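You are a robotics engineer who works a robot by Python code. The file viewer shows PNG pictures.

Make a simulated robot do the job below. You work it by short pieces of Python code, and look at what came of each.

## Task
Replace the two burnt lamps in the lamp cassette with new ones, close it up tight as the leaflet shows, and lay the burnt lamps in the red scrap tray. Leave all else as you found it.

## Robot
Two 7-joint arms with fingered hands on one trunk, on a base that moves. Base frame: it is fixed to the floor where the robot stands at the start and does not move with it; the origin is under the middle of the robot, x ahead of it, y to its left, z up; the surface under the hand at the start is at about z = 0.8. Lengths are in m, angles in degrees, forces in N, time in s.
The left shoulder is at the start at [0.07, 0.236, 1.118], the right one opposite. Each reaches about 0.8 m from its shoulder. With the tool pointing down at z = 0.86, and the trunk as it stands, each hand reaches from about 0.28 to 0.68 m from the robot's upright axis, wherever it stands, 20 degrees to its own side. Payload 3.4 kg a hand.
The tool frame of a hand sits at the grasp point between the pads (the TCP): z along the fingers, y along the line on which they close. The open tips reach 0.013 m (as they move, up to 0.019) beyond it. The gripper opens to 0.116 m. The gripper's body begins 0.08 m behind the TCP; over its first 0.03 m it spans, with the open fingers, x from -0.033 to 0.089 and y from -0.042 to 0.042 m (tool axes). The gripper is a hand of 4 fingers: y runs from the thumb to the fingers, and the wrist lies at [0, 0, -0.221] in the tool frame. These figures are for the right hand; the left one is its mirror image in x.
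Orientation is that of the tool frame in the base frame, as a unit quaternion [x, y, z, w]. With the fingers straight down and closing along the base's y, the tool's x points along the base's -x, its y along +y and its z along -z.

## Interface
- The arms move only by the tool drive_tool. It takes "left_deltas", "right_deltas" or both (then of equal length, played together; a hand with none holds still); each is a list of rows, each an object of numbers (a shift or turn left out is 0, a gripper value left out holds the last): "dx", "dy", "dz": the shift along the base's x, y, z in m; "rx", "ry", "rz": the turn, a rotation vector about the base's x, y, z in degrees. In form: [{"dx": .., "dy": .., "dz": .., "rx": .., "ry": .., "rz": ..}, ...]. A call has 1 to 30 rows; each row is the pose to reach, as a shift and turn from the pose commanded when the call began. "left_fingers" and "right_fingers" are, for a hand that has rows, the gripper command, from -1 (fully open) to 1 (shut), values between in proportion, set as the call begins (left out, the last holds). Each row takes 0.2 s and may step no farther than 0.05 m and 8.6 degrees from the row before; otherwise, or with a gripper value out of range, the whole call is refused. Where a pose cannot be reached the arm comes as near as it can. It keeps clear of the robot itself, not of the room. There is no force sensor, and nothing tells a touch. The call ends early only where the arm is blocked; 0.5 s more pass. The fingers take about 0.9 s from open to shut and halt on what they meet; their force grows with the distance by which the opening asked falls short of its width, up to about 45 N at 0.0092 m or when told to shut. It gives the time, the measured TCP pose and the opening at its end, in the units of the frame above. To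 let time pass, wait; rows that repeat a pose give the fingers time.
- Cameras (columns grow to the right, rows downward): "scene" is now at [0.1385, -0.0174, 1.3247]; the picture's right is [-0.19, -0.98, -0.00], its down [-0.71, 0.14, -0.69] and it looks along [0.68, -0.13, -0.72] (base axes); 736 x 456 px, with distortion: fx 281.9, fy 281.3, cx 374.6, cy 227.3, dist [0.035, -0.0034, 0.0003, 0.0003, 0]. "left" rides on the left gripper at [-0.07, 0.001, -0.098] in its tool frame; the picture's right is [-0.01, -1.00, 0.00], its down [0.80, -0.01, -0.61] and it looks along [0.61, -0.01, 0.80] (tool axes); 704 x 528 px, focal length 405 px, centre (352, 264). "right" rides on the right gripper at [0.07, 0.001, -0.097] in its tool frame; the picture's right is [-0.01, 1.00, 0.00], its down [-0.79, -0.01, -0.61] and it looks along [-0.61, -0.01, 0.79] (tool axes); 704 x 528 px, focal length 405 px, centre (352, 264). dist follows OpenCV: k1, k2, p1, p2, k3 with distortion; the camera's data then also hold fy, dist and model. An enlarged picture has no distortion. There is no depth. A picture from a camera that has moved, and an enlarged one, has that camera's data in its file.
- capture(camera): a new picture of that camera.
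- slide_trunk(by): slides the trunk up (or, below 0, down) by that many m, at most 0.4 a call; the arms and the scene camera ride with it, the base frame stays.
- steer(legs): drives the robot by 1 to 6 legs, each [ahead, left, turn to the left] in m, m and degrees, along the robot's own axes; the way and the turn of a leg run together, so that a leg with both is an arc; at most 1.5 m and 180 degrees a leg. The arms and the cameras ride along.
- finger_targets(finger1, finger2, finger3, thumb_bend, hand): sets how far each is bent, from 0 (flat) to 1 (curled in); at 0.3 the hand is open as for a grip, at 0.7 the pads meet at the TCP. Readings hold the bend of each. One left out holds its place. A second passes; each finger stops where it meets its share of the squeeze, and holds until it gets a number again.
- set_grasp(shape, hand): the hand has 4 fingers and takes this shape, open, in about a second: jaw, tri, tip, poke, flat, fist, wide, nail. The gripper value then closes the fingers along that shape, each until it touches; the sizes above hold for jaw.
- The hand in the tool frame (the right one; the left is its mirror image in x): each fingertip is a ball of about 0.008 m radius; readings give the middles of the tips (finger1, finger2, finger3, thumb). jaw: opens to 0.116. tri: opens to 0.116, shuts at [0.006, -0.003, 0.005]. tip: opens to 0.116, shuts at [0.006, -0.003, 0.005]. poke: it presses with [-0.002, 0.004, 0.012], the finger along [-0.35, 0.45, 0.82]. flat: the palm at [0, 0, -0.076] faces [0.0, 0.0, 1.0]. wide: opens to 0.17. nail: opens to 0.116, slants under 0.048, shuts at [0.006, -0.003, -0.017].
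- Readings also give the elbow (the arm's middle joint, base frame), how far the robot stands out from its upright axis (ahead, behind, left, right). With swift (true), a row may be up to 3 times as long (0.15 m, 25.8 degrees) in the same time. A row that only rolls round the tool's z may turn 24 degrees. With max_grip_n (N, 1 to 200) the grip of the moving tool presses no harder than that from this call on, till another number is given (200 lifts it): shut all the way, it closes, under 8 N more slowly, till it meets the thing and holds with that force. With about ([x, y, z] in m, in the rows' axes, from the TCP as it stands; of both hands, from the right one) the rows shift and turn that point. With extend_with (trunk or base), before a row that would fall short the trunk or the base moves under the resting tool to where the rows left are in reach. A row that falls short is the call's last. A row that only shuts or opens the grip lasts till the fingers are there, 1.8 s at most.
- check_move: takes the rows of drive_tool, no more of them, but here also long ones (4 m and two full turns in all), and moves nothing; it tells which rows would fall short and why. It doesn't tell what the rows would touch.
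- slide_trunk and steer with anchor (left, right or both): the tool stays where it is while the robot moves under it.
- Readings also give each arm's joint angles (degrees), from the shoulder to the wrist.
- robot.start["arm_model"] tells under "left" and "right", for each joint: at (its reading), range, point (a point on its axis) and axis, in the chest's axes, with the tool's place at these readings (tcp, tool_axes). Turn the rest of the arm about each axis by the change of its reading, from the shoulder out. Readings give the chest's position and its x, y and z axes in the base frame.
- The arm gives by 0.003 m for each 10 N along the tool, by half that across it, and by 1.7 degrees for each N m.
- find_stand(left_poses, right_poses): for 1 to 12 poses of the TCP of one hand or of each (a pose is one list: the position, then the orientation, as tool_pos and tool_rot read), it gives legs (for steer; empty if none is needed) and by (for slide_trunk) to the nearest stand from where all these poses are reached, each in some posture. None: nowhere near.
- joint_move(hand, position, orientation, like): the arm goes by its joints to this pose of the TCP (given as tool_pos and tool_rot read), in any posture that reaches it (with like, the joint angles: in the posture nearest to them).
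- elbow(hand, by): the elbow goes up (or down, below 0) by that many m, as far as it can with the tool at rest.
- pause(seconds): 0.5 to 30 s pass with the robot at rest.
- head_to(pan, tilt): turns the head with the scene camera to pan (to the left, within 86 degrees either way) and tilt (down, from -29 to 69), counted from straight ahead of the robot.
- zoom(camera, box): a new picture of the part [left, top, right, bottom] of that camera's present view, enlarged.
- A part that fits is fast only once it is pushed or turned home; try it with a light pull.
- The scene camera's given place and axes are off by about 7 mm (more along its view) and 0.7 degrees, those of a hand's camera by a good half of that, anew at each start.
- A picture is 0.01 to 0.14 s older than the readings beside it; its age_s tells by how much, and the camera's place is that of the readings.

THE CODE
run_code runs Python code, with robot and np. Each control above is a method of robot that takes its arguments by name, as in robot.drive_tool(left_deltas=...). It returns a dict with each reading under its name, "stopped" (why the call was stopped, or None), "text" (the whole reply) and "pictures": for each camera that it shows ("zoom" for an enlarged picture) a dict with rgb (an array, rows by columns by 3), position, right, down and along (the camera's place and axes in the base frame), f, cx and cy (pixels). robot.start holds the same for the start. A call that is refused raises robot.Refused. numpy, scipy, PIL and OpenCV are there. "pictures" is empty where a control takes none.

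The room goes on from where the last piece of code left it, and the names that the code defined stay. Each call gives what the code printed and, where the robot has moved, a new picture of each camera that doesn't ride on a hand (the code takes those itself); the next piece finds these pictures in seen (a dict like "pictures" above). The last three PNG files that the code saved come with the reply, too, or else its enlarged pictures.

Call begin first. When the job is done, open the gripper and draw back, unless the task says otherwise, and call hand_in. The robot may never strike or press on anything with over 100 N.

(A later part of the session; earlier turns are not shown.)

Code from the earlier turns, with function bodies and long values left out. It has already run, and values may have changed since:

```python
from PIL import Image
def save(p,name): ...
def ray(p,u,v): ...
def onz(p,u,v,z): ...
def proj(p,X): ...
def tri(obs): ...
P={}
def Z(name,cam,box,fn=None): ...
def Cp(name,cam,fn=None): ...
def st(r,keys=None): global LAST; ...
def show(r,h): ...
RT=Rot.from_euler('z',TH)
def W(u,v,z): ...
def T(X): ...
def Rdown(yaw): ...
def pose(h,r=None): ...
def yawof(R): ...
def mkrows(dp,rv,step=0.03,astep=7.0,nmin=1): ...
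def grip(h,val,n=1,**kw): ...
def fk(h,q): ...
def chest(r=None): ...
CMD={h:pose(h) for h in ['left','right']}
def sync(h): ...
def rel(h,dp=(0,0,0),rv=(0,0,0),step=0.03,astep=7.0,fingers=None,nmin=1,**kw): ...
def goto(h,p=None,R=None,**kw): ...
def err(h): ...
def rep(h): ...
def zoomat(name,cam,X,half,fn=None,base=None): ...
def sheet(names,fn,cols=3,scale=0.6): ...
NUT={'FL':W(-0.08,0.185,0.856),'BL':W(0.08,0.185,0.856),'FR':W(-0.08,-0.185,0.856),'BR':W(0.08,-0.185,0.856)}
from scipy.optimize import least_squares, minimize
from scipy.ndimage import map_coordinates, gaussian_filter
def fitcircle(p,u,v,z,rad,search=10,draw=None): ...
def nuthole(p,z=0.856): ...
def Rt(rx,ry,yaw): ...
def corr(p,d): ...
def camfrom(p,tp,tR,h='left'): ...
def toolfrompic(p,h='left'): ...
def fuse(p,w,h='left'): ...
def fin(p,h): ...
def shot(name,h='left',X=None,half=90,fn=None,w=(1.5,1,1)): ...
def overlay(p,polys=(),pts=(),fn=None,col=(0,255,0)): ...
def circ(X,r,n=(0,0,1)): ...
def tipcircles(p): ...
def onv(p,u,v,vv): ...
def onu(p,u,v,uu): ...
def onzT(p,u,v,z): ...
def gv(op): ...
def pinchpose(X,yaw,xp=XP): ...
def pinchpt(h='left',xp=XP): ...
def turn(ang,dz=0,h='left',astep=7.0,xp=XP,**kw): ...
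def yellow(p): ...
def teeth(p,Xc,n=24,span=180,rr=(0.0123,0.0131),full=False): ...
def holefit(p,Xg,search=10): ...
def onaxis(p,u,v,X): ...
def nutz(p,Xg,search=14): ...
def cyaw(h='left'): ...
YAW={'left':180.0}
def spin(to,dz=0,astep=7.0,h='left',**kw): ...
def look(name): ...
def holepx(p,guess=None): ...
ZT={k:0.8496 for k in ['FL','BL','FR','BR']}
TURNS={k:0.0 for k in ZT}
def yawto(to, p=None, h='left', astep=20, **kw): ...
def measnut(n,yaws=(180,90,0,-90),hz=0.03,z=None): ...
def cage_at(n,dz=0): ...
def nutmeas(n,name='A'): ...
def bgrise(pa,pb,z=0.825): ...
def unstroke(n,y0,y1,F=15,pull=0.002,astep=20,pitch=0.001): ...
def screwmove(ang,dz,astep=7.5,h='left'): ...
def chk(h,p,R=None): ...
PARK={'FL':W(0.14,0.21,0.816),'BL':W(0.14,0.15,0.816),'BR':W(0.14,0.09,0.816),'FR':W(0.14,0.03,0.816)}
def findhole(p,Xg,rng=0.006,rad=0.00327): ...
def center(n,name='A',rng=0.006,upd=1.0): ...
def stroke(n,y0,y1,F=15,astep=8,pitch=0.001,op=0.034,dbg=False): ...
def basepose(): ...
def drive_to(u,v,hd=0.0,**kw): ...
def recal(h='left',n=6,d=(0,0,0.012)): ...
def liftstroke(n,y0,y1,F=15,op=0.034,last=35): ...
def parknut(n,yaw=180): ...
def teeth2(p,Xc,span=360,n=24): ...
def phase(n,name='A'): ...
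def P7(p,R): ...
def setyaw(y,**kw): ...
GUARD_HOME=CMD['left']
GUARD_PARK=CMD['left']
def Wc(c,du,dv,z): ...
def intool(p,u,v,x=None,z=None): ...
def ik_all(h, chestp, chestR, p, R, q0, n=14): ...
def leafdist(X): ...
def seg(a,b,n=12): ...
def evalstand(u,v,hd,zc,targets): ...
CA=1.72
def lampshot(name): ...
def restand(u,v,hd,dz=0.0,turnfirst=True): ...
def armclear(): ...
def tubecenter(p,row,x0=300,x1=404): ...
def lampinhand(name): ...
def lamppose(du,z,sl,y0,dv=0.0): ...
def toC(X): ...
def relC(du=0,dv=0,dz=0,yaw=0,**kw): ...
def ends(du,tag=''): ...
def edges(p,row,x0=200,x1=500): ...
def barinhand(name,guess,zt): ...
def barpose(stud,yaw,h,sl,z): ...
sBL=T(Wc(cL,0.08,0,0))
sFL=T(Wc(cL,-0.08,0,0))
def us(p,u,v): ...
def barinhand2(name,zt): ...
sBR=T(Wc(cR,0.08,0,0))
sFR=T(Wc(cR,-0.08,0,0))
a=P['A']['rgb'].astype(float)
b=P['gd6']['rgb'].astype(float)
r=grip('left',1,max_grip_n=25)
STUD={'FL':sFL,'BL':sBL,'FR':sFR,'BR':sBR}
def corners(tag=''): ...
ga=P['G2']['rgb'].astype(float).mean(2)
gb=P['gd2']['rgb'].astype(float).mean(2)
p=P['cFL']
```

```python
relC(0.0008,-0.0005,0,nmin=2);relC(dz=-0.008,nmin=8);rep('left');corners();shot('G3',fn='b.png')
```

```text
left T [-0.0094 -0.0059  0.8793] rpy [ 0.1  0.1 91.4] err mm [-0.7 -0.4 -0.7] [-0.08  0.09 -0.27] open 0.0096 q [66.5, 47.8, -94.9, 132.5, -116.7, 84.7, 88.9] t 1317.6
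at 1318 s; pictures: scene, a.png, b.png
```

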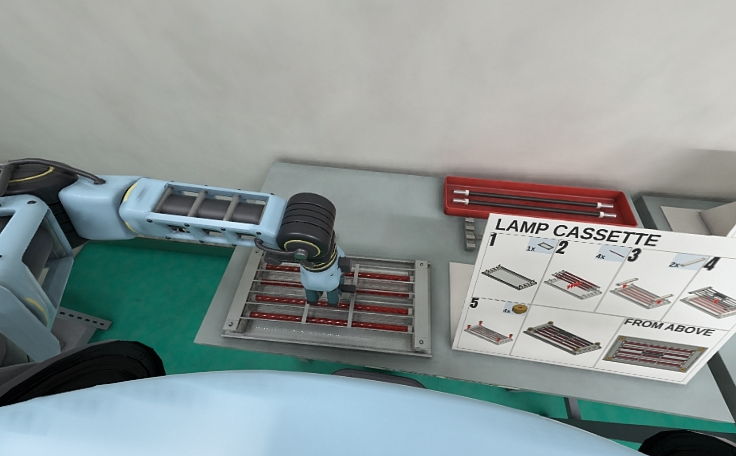

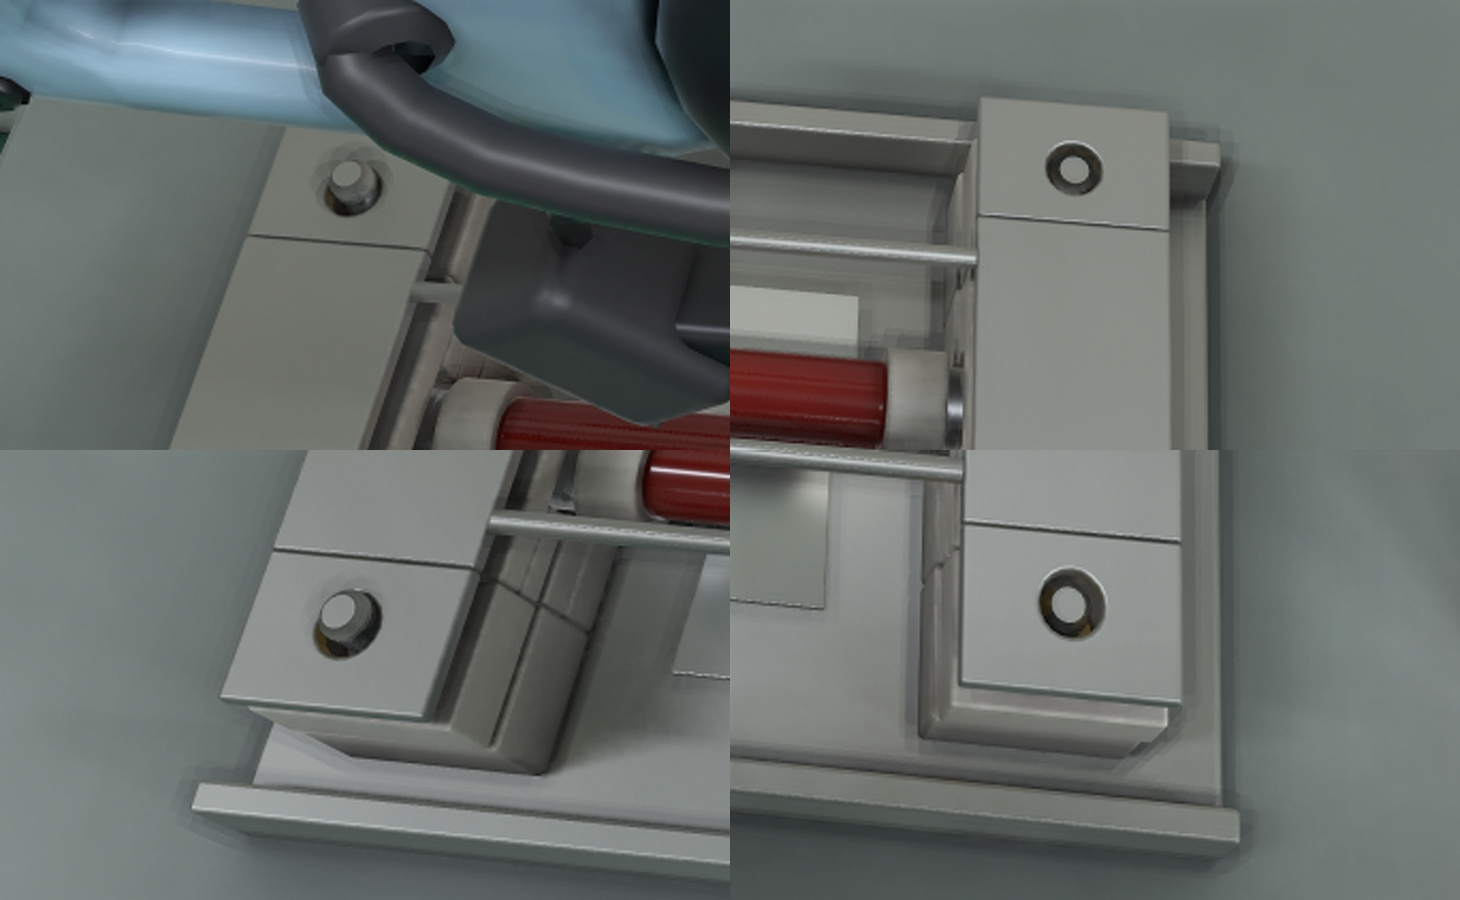

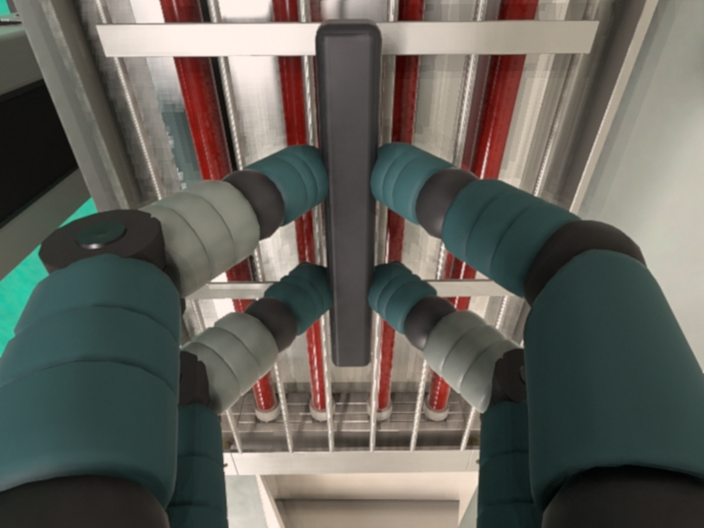

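```python
relC(0,0.0003,-0.005,nmin=5);corners();Image.open('a.png').resize((1095,675)).save('b.png')
relC(dz=-0.0062,nmin=5);rep('left');grip('left',gv(0.04));rel('left',(0,0,0.04),step=0.01);corners();Image.open('a.png').resize((1095,675)).save('c.png')
```

```text
left T [-0.009  -0.0056  0.8716] rpy [ 0.2 -0.4 91.4] err mm [-0.3 -0.4  2.8] [ 0.42  0.22 -0.27] open 0.0097 q [65.6, 47.6, -95.7, 131.5, -118.1, 83.9, 88.5] t 1320.6
at 1323 s; pictures: scene, b.png, a.png, c.png
```

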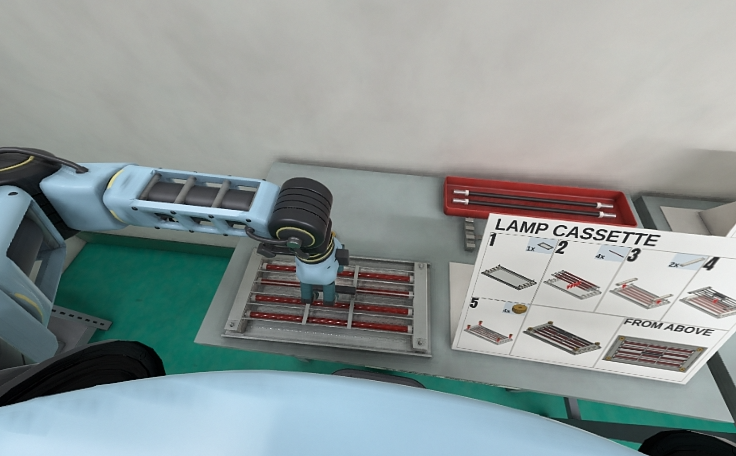

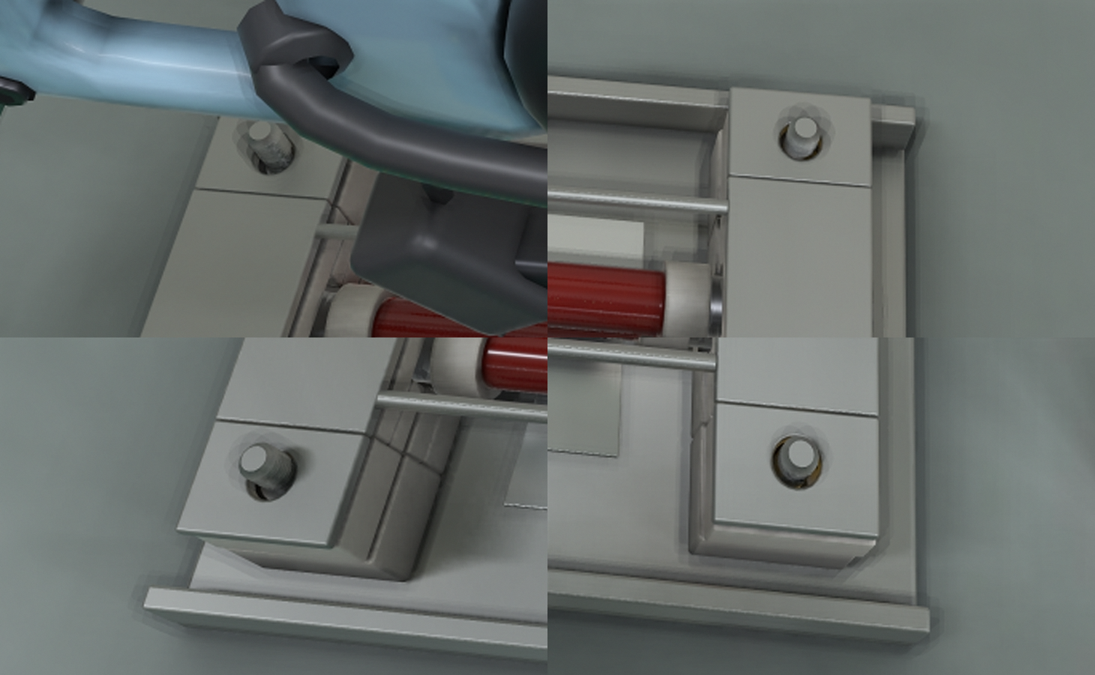

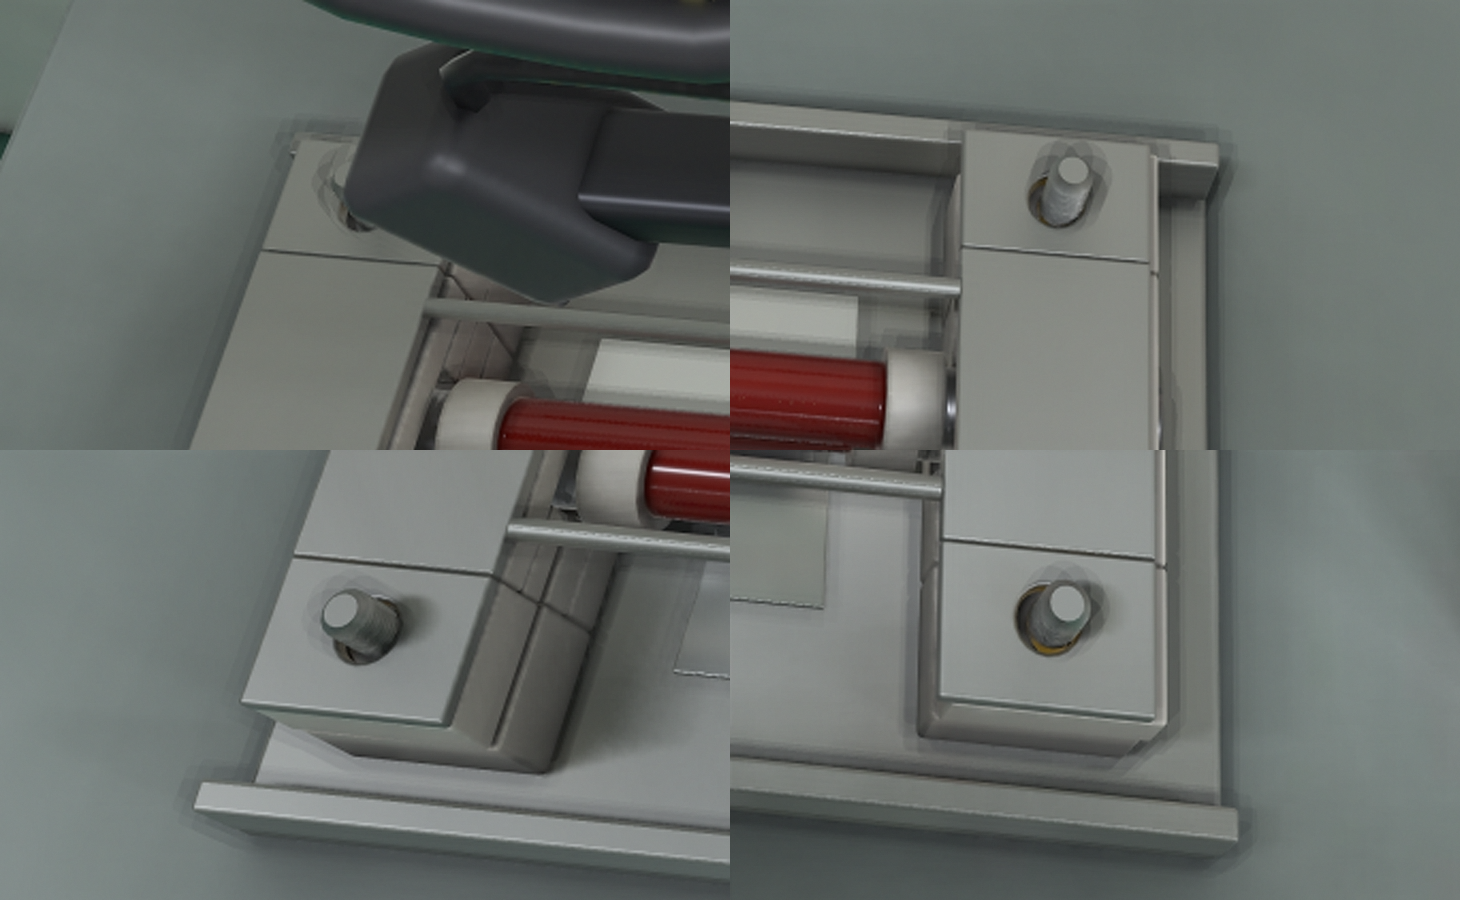

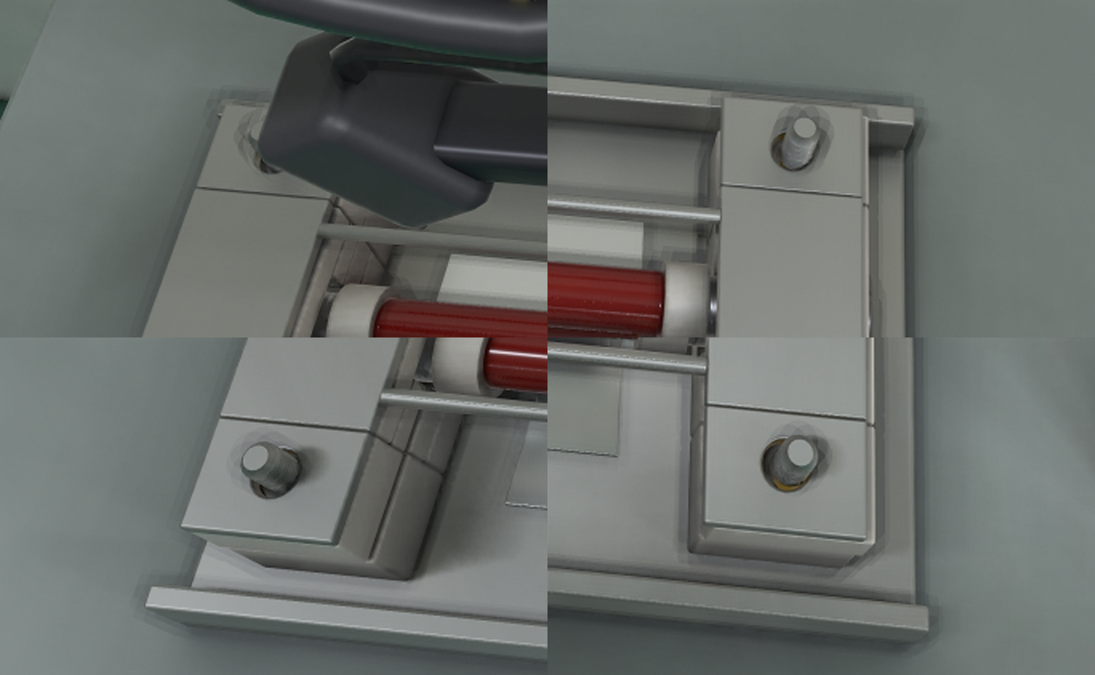

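```python
goto('left',W(0.05,-0.03,0.93),Rdown(90));YAW['left']=90.
drive_to(-0.38,-0.11);recal(n=6);YAW['left']=90.;goto('left',None,Rdown(90))
st(robot.head_to(pan=0,tilt=55))
def findtip(p,Xg,rng=0.004):
    return findhole(p,Xg,rng,rad=0.002)
def meastud(n,yaws,hz=0.875,off=0.0):
    ob=[];names=[];X=W(*STUD[n][:2],0.844)
    for y in yaws:
        yawto(y,np.r_[X[:2],hz]);k='ms%d'%len(ob);p=shot(k,X=X,half=60);u,v,rad,s=findtip(p,X);ob.append((p,u,v))
        names.append(overlay(p,[circ(onz(p,u,v,0.844),0.002)]));print('  ',y,onzT(p,u,v,0.844),round(rad*1000,2),round(s,2))
    Y,rs=tri(ob);print(n,T(Y),rs);return Y,names
goto('left',W(0.076,-0.13,0.90),fingers=gv(0.034));goto('left',W(0.076,-0.188,0.875),step=0.02)
Y,names=meastud('BR',(90,175,90,0,-70));sheet(names,'a.png',cols=3,scale=0.6);rep('left');armclear()
```

```text
base (array([-0.3809, -0.1086]), -0.10000000000000142) None
recal [-2.7  1.9 -0.1] [-0.11 -0.24  0.15] [0.4 0.7 0.8]
   90 [ 0.0759 -0.1883  0.844 ] 2.03 0.6
   175 [ 0.077  -0.1876  0.844 ] 1.98 0.66
   90 [ 0.077  -0.1886  0.844 ] 2.0 0.62
   0 [ 0.0755 -0.1887  0.844 ] 2.01 0.64
   -70 [ 0.0752 -0.1879  0.844 ] 2.0 0.63
BR [ 0.0762 -0.1881  0.8451] [0.0004, 0.0007, 0.0008, 0.0006, 0.0008]
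left T [ 0.0762 -0.1903  0.8757] rpy [ -0.2   0.3 -70.2] err mm [ 0.1 -1.9  0.7] [ 0.22  0.26 -0.23] open 0.0333 q [77.5, -3.7, -98.5, 65.4, -98.3, 78.1, -89.3] t 1343.6
forearm-leaflet 0.077 upper 0.375 elbow [-0.049  0.08   1.166]
at 1344 s; pictures: scene, a.png
```

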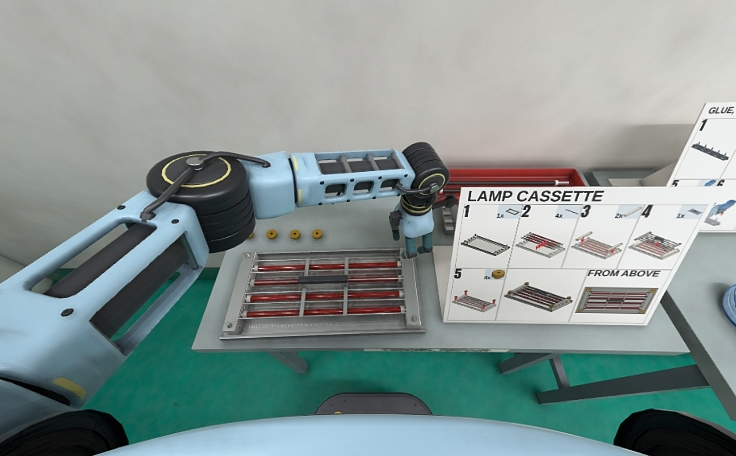

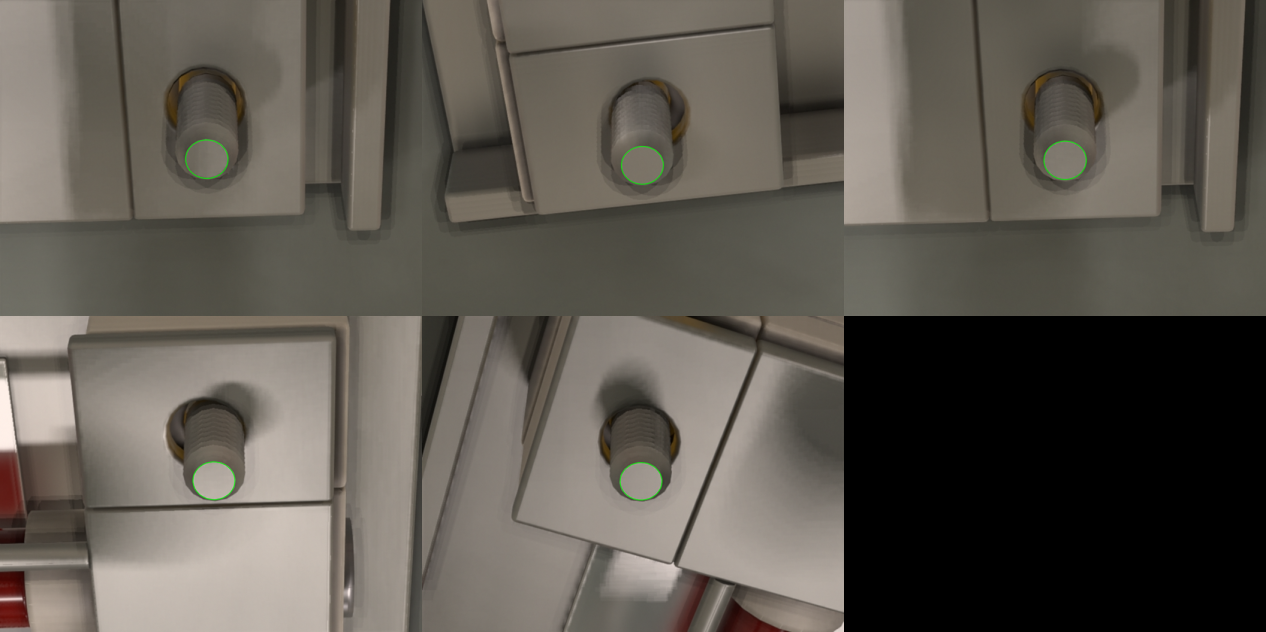

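```python
NUT['BR']=np.r_[Y[:2],0.8535]
def ellipse_fit(p,u,v):
    im=np.log(gaussian_filter(np.asarray(p['rgb']).astype(float),(1,1,0))+10);a=np.linspace(0,2*np.pi,90,endpoint=False);pts=[]
    for t in a:
        r0=1/np.sqrt((np.cos(t)/43)**2+(np.sin(t)/35)**2);rs=r0+np.arange(-8,8.1,0.25)
        V=np.stack([map_coordinates(im[...,k],[v+rs*np.sin(t),u+rs*np.cos(t)],order=1) for k in range(3)],1)
        g=np.linalg.norm(V[4:]-V[:-4],axis=1);j=np.argmax(g)+2;pts.append([u+rs[j]*np.cos(t),v+rs[j]*np.sin(t)])
    return np.array(pts)
def nutinhand(name):
    p=look(name);tp,tR=p['fused'];u,v,rad,s=findhole(p,tp+tR.apply([0,0,-0.001]),0.004);pts=ellipse_fit(p,u,v)
    o=tR.inv().apply(p['position']-tp);D=np.array([tR.inv().apply(ray(p,*q)[1]) for q in pts])
    def f(x):
        c=np.array([x[0],x[1],-0.0012]);n=np.array([x[2],x[3],1.0]);t=((c-o)@n)/(D@n);return (np.linalg.norm(o+D*t[:,None]-c,axis=1)-x[4])*1000
    c0=intool(p,u,v,z=-0.0012);sol=least_squares(f,[c0[0],c0[1],0,0,0.0033],loss='soft_l1',f_scale=0.05,x_scale=[1e-3,1e-3,0.1,0.1,1e-3]);x=sol.x
    bot=x[:2]+0.016*x[2:4]
    print(name,'px',round(u),round(v),'top mm',(x[:2]*1000).round(1),'tilt deg',np.degrees(x[2:4]).round(1),'bottom mm',(bot*1000).round(1),'r %.2f'%(x[4]*1000),'tips',[t[1] for t in LAST['left_fingertips']])
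    return x[:2],x[2:4],bot
def picknut(k,yaw,F=10):
    X=PARK[k]
    goto('left',np.r_[CMD['left'][0][:2],0.905]);goto('left',np.r_[X[:2],0.905],fingers=gv(0.028));yawto(yaw)
    goto('left',np.r_[X[:2],0.835],step=0.02)
    p=shot('_p',X=X,half=90);u,v,rad,s=findhole(p,X,0.006);Y=onz(p,u,v,0.816);print('nut at',T(Y),round(s,2));X=0.5*(X+Y) if np.linalg.norm(X-Y)<0.002 else Y
    goto('left',np.r_[X[:2],0.8147],step=0.006);nutinhand('A')
    grip('left',1,max_grip_n=F);nutinhand('B')
    rel('left',(0,0,0.008),nmin=3);rel('left',(0,0,0.08),step=0.02);return nutinhand('C')
goto('left',W(0.076,-0.10,0.905),step=0.02);yawto(90)
picknut('BR',178);sheet(['A','B','C'],'a.png')
```

```text
nut at [0.1398 0.0348 0.816 ] 0.8
A px 374 215 top mm [-0.5 -2.4] tilt deg [-0.1  0.3] bottom mm [-0.6 -2.3] r 3.21 tips [0.0209, 0.022, -0.0221, -0.0222]
B px 350 213 top mm [-0.7 -0.6] tilt deg [-0.2  0.2] bottom mm [-0.8 -0.5] r 3.24 tips [0.0065, 0.0062, -0.0069, -0.0062]
C px 347 214 top mm [-0.7 -0.3] tilt deg [ 0.5 -1.9] bottom mm [-0.5 -0.9] r 3.24 tips [0.0044, 0.0026, -0.0044, -0.0028]
at 1358 s; pictures: scene, a.png
```

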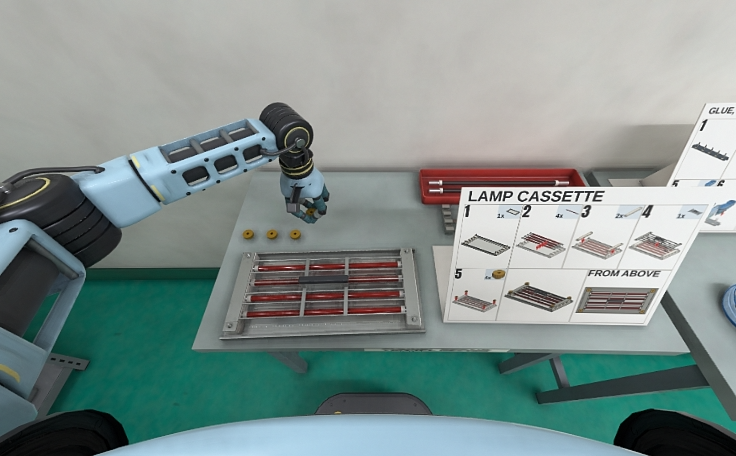

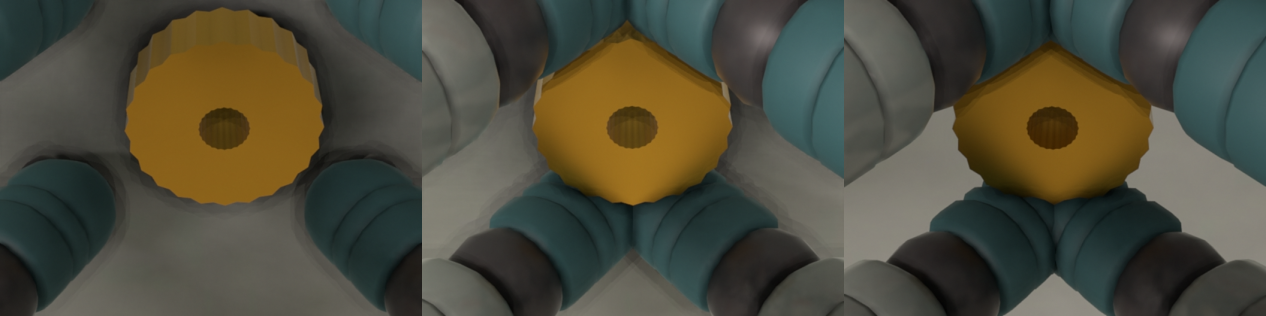

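```python
def nutbottom(name):
    top,tilt,bot=nutinhand(name)
    xt=-0.005*tilt[0];zt=-0.0012+(xt-top[0])/0.70
    return np.array([xt+0.016*tilt[0],bot[1]]),zt,tilt
def overstud(n,z,name='A'):
    b,zt,tilt=nutbottom(name);R=CMD['left'][1];p=np.r_[NUT[n][:2],0]-R.apply([b[0],b[1],0]);p[2]=z+0.016+zt
    print('  bottom',(b*1000).round(1),'zt %.1f'%(zt*1000));goto('left',p,step=0.008);return zt,tilt
goto('left',W(0.09,-0.13,0.90),step=0.02);goto('left',np.r_[NUT['BR'][:2],0.885],step=0.015)
overstud('BR',0.849,'A');zt,tilt=overstud('BR',0.8465,'B');rep('left')
rel('left',(0,0,-0.005),nmin=5);nutinhand('C');rep('left')
sheet(['A','B','C'],'a.png')
```

```text
A px 346 202 top mm [-1.8 -0.2] tilt deg [ 1.1 -4.9] bottom mm [-1.5 -1.6] r 3.19 tips [0.0044, 0.0033, -0.0041, -0.0028]
  bottom [ 0.2 -1.6] zt 1.2
B px 347 205 top mm [-1.5 -0.3] tilt deg [ 0.7 -5.7] bottom mm [-1.3 -1.9] r 3.19 tips [0.0044, 0.0033, -0.0041, -0.0036]
  bottom [ 0.1 -1.9] zt 0.8
left T [ 0.0779 -0.192   0.8639] rpy [  0.   0. 178.] err mm [ 1.9 -2.   0.6] [ 0.   -0.    0.04] open 0.0 q [68.1, -4.0, -87.6, 63.8, -111.4, 83.8, 156.5] t 1364.4
C px 343 199 top mm [-2.  -0.1] tilt deg [  0.9 -13. ] bottom mm [-1.7 -3.7] r 3.13 tips [0.0044, 0.0031, -0.0041, -0.0032]
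left T [ 0.0759 -0.1924  0.8581] rpy [  0.   0. 178.] err mm [-0.  -2.4 -0.2] [ 0.   -0.    0.04] open 0.0 q [67.7, -4.1, -87.8, 63.3, -111.6, 83.3, 156.4] t 1366.1
at 1366 s; pictures: scene, a.png
```

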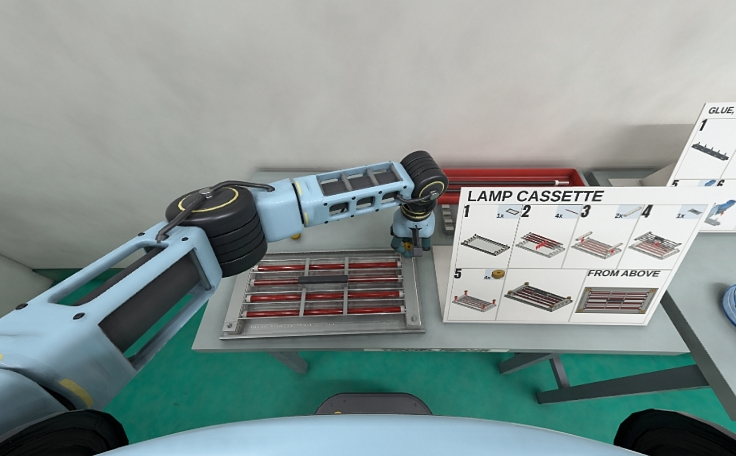

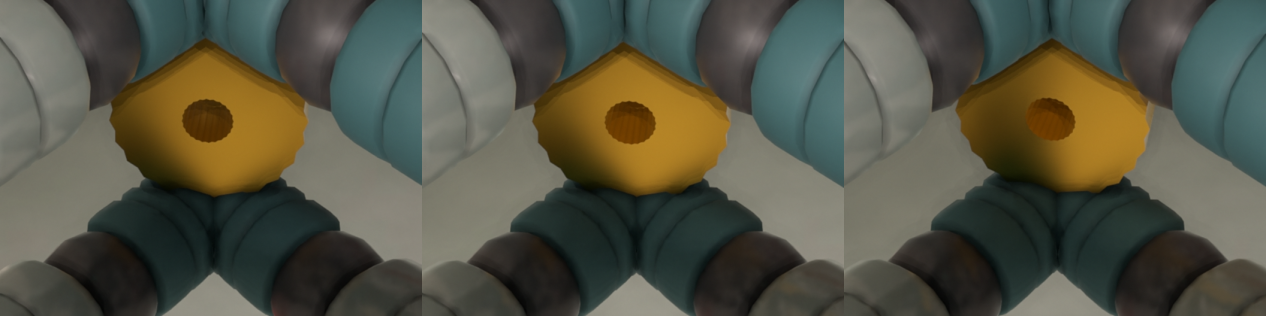

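```python
S=Cp('S','scene');zoomat('v','scene',NUT['BR'],25,'a.png',base=S);nutinhand('D');save(P['D'],'b.png')
```

```text
D px 344 199 top mm [-2.  -0.1] tilt deg [  0.7 -13.3] bottom mm [-1.8 -3.8] r 3.13 tips [0.0044, 0.0031, -0.0041, -0.0032]
at 1366 s; pictures: a.png, b.png
```

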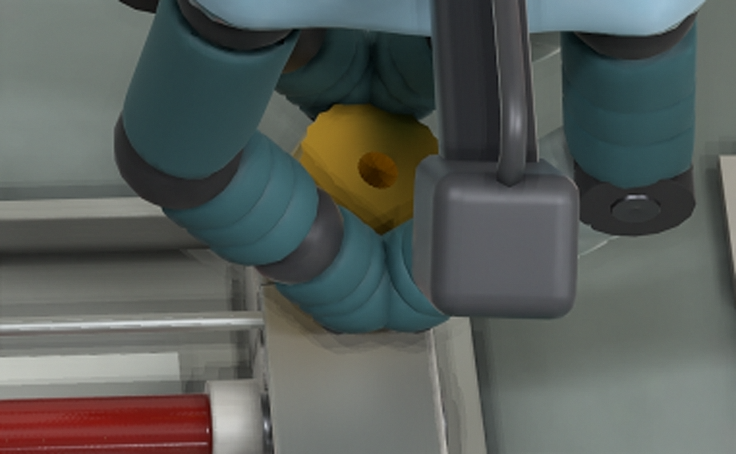

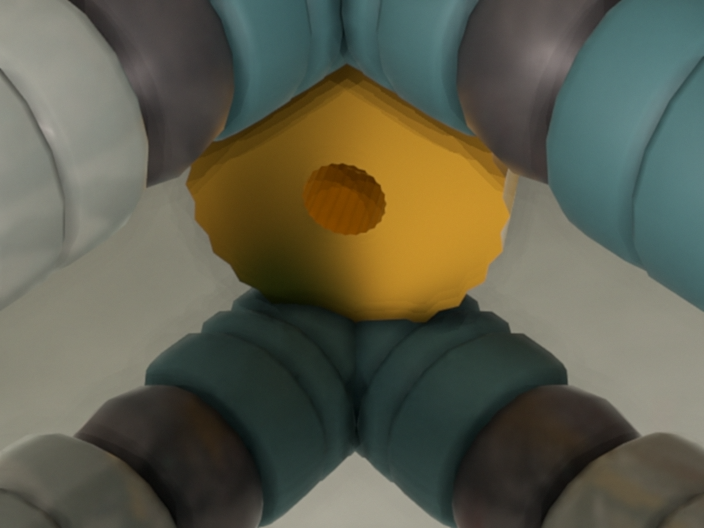

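```python
rel('left',RT.apply([0,0.002,-0.0005]),nmin=3);nutinhand('A');rep('left')
rel('left',RT.apply([0,0.001,-0.0015]),nmin=3);nutinhand('B');rep('left')
sheet(['A','B'],'a.png',cols=2)
```

```text
A px 348 196 top mm [-2.3 -0.4] tilt deg [ 0.9 -4.8] bottom mm [-2.  -1.7] r 3.15 tips [0.0044, 0.004, -0.0041, -0.0032]
left T [ 0.0764 -0.1894  0.856 ] rpy [  0.   0. 178.] err mm [ 0.4 -1.4 -1.8] [ 0.   -0.    0.04] open 0.0 q [67.6, -3.6, -87.9, 63.8, -111.7, 83.2, 156.4] t 1367.4
B px 348 194 top mm [-2.5 -0.4] tilt deg [-0.8  0.1] bottom mm [-2.7 -0.4] r 3.14 tips [0.0047, 0.004, -0.0041, -0.0032]
left T [ 0.0755 -0.1882  0.857 ] rpy [  0.   0. 178.] err mm [-0.5 -1.2  0.7] [ 0.   -0.    0.04] open 0.0 q [67.5, -3.4, -87.9, 64.1, -111.7, 83.1, 156.4] t 1368.7
at 1369 s; pictures: scene, a.png
```

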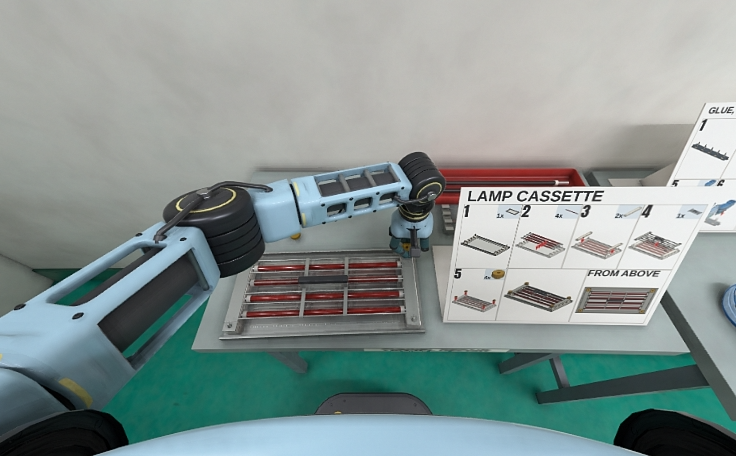

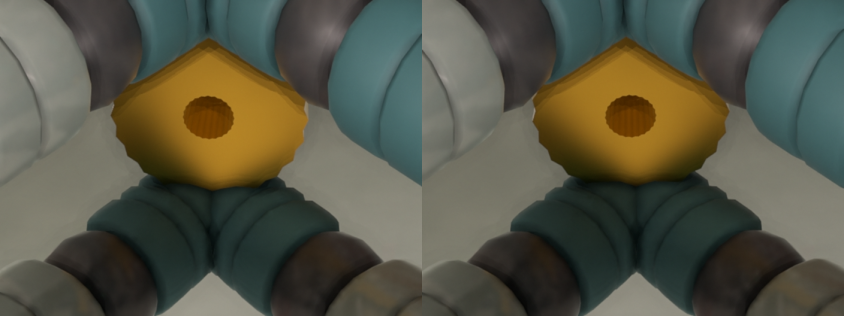

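```python
ZT['BR']=0.8535
goto('left',np.r_[NUT['BR'][:2]+RT.apply([0,0.0004,0])[:2],0.8535],step=0.001)
grip('left',1,max_grip_n=15);nutinhand('A')
screwmove(-124,-0.002,astep=7);nutinhand('B');screwmove(-124,-0.001,astep=7);nutinhand('C');rep('left')
grip('left',gv(0.03));ZT['BR']=0.8528;print(center('BR','D'));nutinhand('D')
sheet(['A','B','C','D'],'a.png',cols=4,scale=0.5)
```

```text
A px 350 217 top mm [-0.4 -0.5] tilt deg [-0.7  0.6] bottom mm [-0.6 -0.3] r 3.23 tips [0.0049, 0.0012, -0.0048, -0.0024]
B px 346 220 top mm [-0.1 -0.3] tilt deg [-1.1 -0.1] bottom mm [-0.4 -0.3] r 3.21 tips [0.0056, 0.0012, -0.0048, -0.0011]
C px 344 234 top mm [ 1.2 -0.1] tilt deg [-0.6  0.3] bottom mm [1. 0.] r 3.29 tips [0.0056, 0.0012, -0.0056, -0.0011]
left T [ 0.0763 -0.1899  0.8505] rpy [ -0.1   0.1 -69.7] err mm [ 0.2 -2.2  0. ] [0.07 0.09 0.29] open 0.0 q [76.1, -4.6, -101.6, 63.0, -98.0, 74.6, -89.7] t 1379.2
(array([ 0.7076, -0.2622,  0.8528]), array([-0.2535, -0.0615]), np.float64(0.8319291719515597), (345, 238))
D px 346 239 top mm [ 1.7 -0.1] tilt deg [-0.7  0.4] bottom mm [ 1.5 -0. ] r 3.31 tips [0.0233, 0.0231, -0.0235, -0.0228]
at 1380 s; pictures: scene, a.png
```

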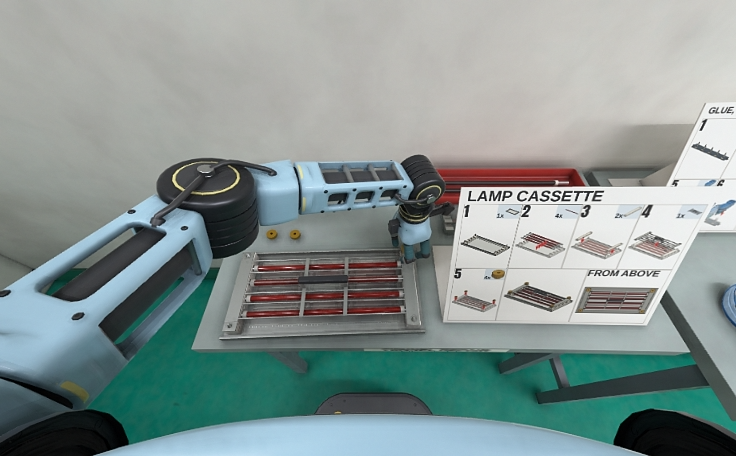

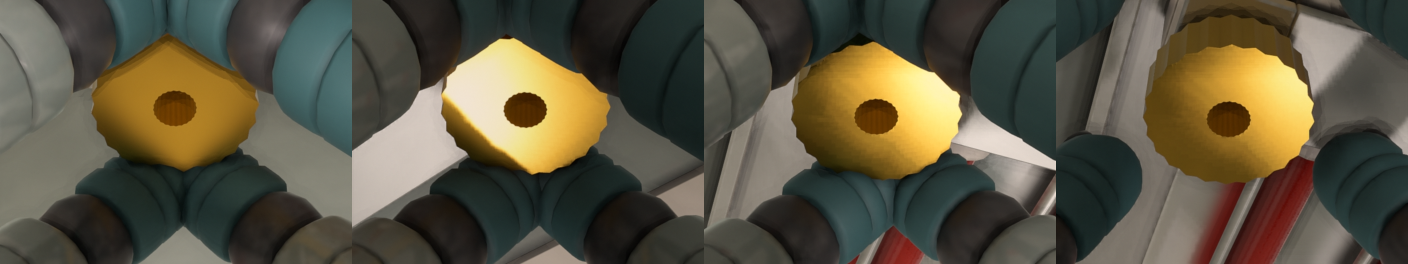

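```python
def downstroke(n,y0,y1,F=15,op=0.03):
    stroke(n,y0,y1,F=F,op=op,pitch=0.0009);ZT[n]=max(ZT[n],0.8497);print('   phase',phase(n,'D'))
TURNS['BR']=-248
for i in range(3): downstroke('BR',178,-70)
goto('left',cage_at('BR',0.02))
Y,n1=measnut('BR',yaws=(-70,60,175),hz=0.018);sheet(n1,'a.png')
```

```text
BR turns -1.38 zexp 0.8522 before [0.6 0.4] (374, 228) after [-0.2  0.2] (340, 236) s 0.84 q7 -89.8 t 1396.5
   phase (7.1, 0.187)
BR turns -2.07 zexp 0.8516 before [0.2 0.9] (361, 233) after [-0.4 -0. ] (345, 234) s 0.83 q7 -89.7 t 1412.7
   phase (4.7, 0.182)
BR turns -2.76 zexp 0.8509 before [0.6 1.1] (377, 227) after [-1.7 -1. ] (367, 222) s 0.83 q7 -90.0 t 1430.3
   phase (12.2, 0.178)
   -70 [ 0.0759 -0.188   0.8509] 3.41 0.85
   60 [ 0.0761 -0.1881  0.8509] 3.39 0.88
   175 [ 0.076  -0.1879  0.8509] 3.41 0.87
BR [ 0.076 -0.188  0.851] [0.0001, 0.0001, 0.0001]
at 1436 s; pictures: scene, a.png
```

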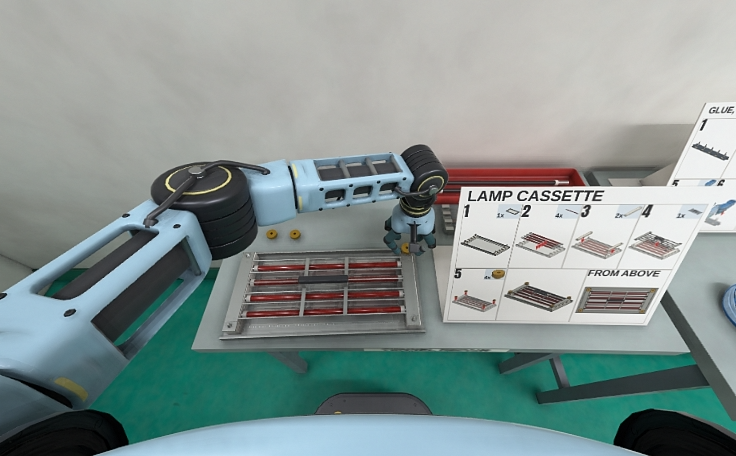

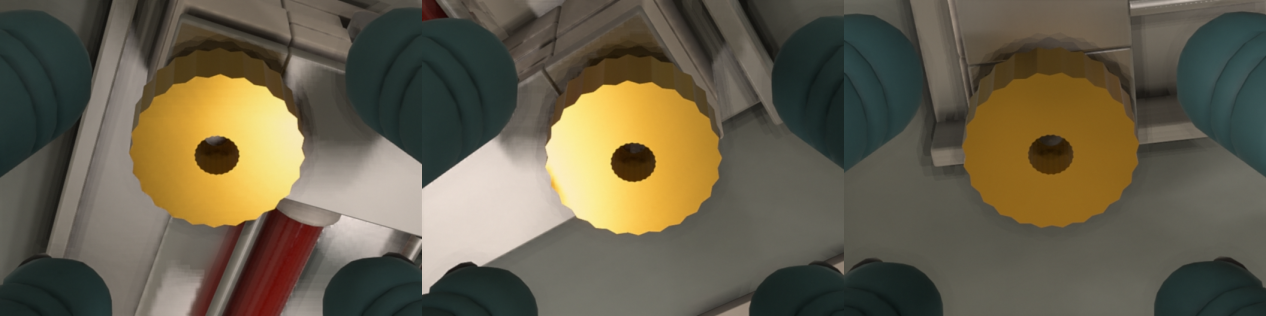

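```python
NUT['BR']=Y.copy();recal(n=4,d=(0,0,0.008))
for i in range(3): downstroke('BR',178,-70)
save(P['D'],'a.png')
```

```text
recal [ 1.  -1.6  0.3] [ 0.1   0.19 -0.3 ] [0.7 0.6 0.3]
BR turns -3.44 zexp 0.8503 before [ 0.4 -0.4] (344, 234) after [-0.5 -0.8] (353, 217) s 0.82 q7 -89.6 t 1452.7
   phase (12.4, 0.184)
BR turns -4.13 zexp 0.8497 before [-0.4 -0.1] (336, 222) after [-0.4 -0.8] (353, 217) s 0.82 q7 -89.8 t 1468.8
   phase (8.0, 0.172)
BR turns -4.82 zexp 0.8491 before [-0.3  0. ] (338, 213) after [-0.2  0.1] (344, 220) s 0.80 q7 -89.8 t 1485.3
   phase (7.0, 0.175)
at 1485 s; pictures: scene, a.png
```

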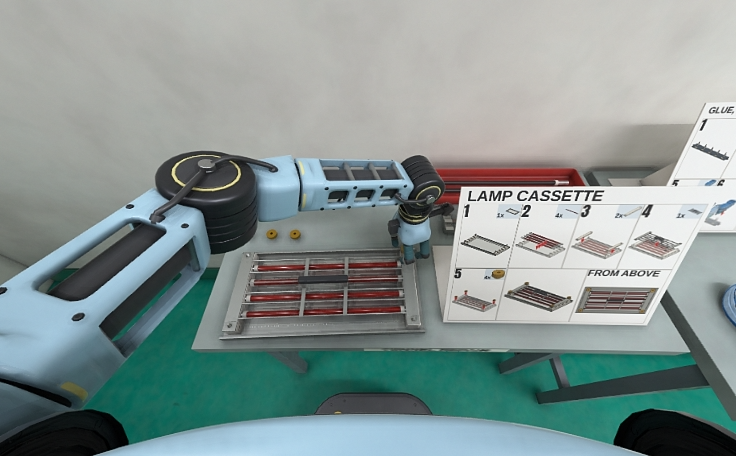

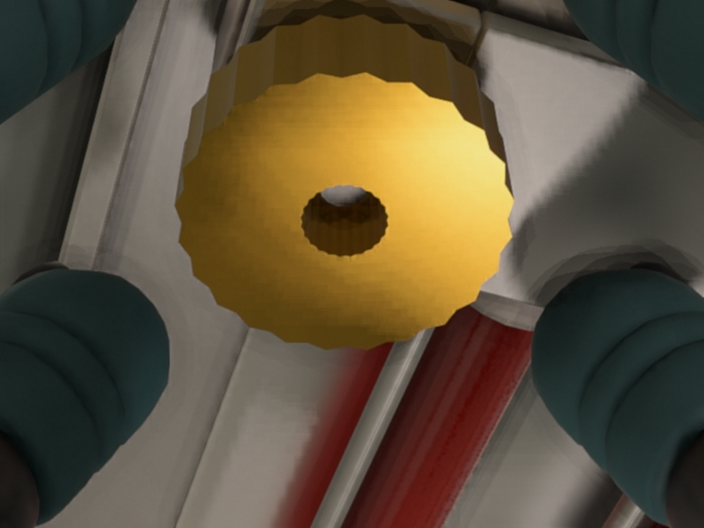

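```python
def cagetest(n,y0,angs,F=15):
    goto('left',cage_at(n,0.02),step=0.02);yawto(y0);goto('left',cage_at(n),step=0.01)
    out=[phase(n)[0]]
    for a in angs:
        grip('left',1,max_grip_n=F);yawto(YAW['left']-a,astep=6);grip('left',gv(0.03));out.append(phase(n)[0])
    print(n,'phases',out,center(n,'D')[1:]);return out
ZT['BR']=0.8493
cagetest('BR',178,[37,43,50,56]);save(P['D'],'a.png')
```

```text
BR phases [7.5, 12.5, 12.3, 11.7, 10.0] (array([ 0.7008, -0.8669]), np.float64(0.7537472612009801), (350, 205))
at 1514 s; pictures: scene, a.png
```

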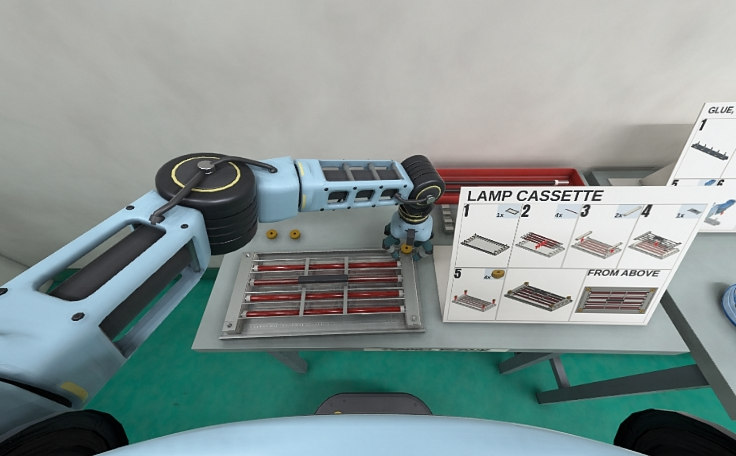

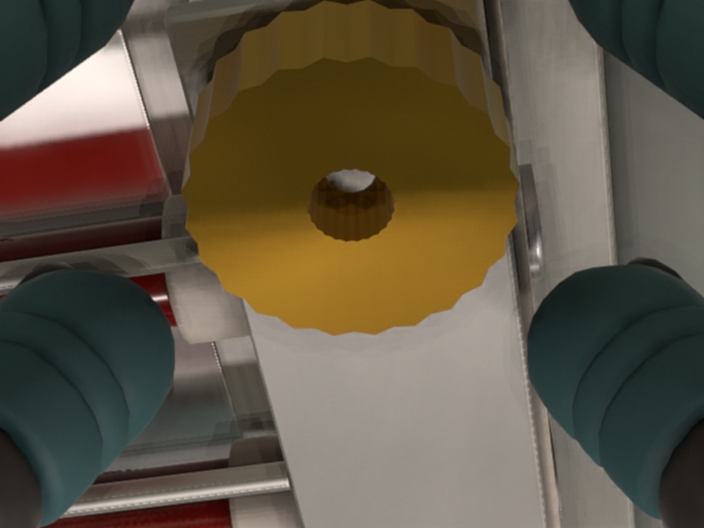

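```python
def pinchlook(n,name='A'):
    p=Z(name,'left',[252,241,452,391]);fin(p,'left');X=np.r_[NUT[n][:2],ZT[n]];u,v,rad,s=findhole(p,X,0.006);Xc=onz(p,u,v,ZT[n])
    return Xc,teeth2(p,Xc)[0],(round(u),round(v)),s
def tighten(n,yaw,steps,F=30,ang=12):
    goto('left',cage_at(n,0.02),step=0.02,fingers=gv(0.038));yawto(yaw)
    X=np.r_[NUT[n][:2],ZT[n]-0.0048];p,R=pinchpose(X,yaw);goto('left',p+[0,0,0.02],R);goto('left',p,step=0.008)
    Xc,ph,px,s=pinchlook(n,'A');print('start',T(Xc),ph,px,round(s,2));out=[ph]
    for i in range(steps):
        if np.linalg.norm((Xc-pinchpt())[:2])>0.0008: rel('left',np.r_[0.7*(Xc-pinchpt())[:2],0])
        r=grip('left',1,max_grip_n=F);t0=[t[1] for t in r['left_fingertips'][1:3]]
        r=spin(YAW['left']-ang,astep=2);t1=[t[1] for t in r['left_fingertips'][1:3]];e=err('left');pinchlook(n,'B')
        grip('left',gv(0.038));Xc,ph,px,s=pinchlook(n,'C');print(i,'phase',ph,'moved %.1f'%(-((out[-1]-ph+2)%15-2)),T(Xc),px,t0,t1,e[0].round(1),e[1].round(1));out.append(ph)
    NUT[n][:2]=Xc[:2];sheet(['A','B','C'],'a.png');return out
goto('left',cage_at('BR',0.02),step=0.02)
Y,n1=measnut('BR',yaws=(-8,80,170),hz=0.018);NUT['BR']=Y
tighten('BR',150,4)
```

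```text
-8 [ 0.0761 -0.1895  0.8493] 3.45 0.82
   80 [ 0.0764 -0.1884  0.8493] 3.43 0.87
   170 [ 0.0768 -0.1884  0.8493] 3.42 0.86
BR [ 0.0764 -0.1888  0.8494] [0.0008, 0.0004, 0.0005]
start [ 0.0762 -0.1884  0.8493] 10.2 (347, 201) 0.91
0 phase 0.0 moved -10.2 [ 0.0771 -0.1887  0.8493] (351, 208) [0.0171, -0.0168] [0.0171, -0.0168] [-3.7  1.9 -0.5] [-0.2  0.4  0.5]
1 phase 0.5 moved 0.5 [ 0.0768 -0.1883  0.8493] (359, 211) [0.0181, -0.0204] [0.0147, -0.0155] [-1.2  0.8 -0.8] [0.  0.3 0.4]
2 phase 8.6 moved -6.9 [ 0.0771 -0.189   0.8493] (352, 215) [0.0169, -0.0185] [0.0165, -0.0181] [-1.3  0.2 -0.1] [-0.2  0.1  0.5]
3 phase 0.3 moved -8.3 [ 0.0768 -0.1882  0.8493] (350, 200) [0.0158, -0.0182] [0.0125, -0.0141] [ 0.  -0.9  0.6] [ 0.  -0.   0.3]
at 1544 s; pictures: scene, a.png
```

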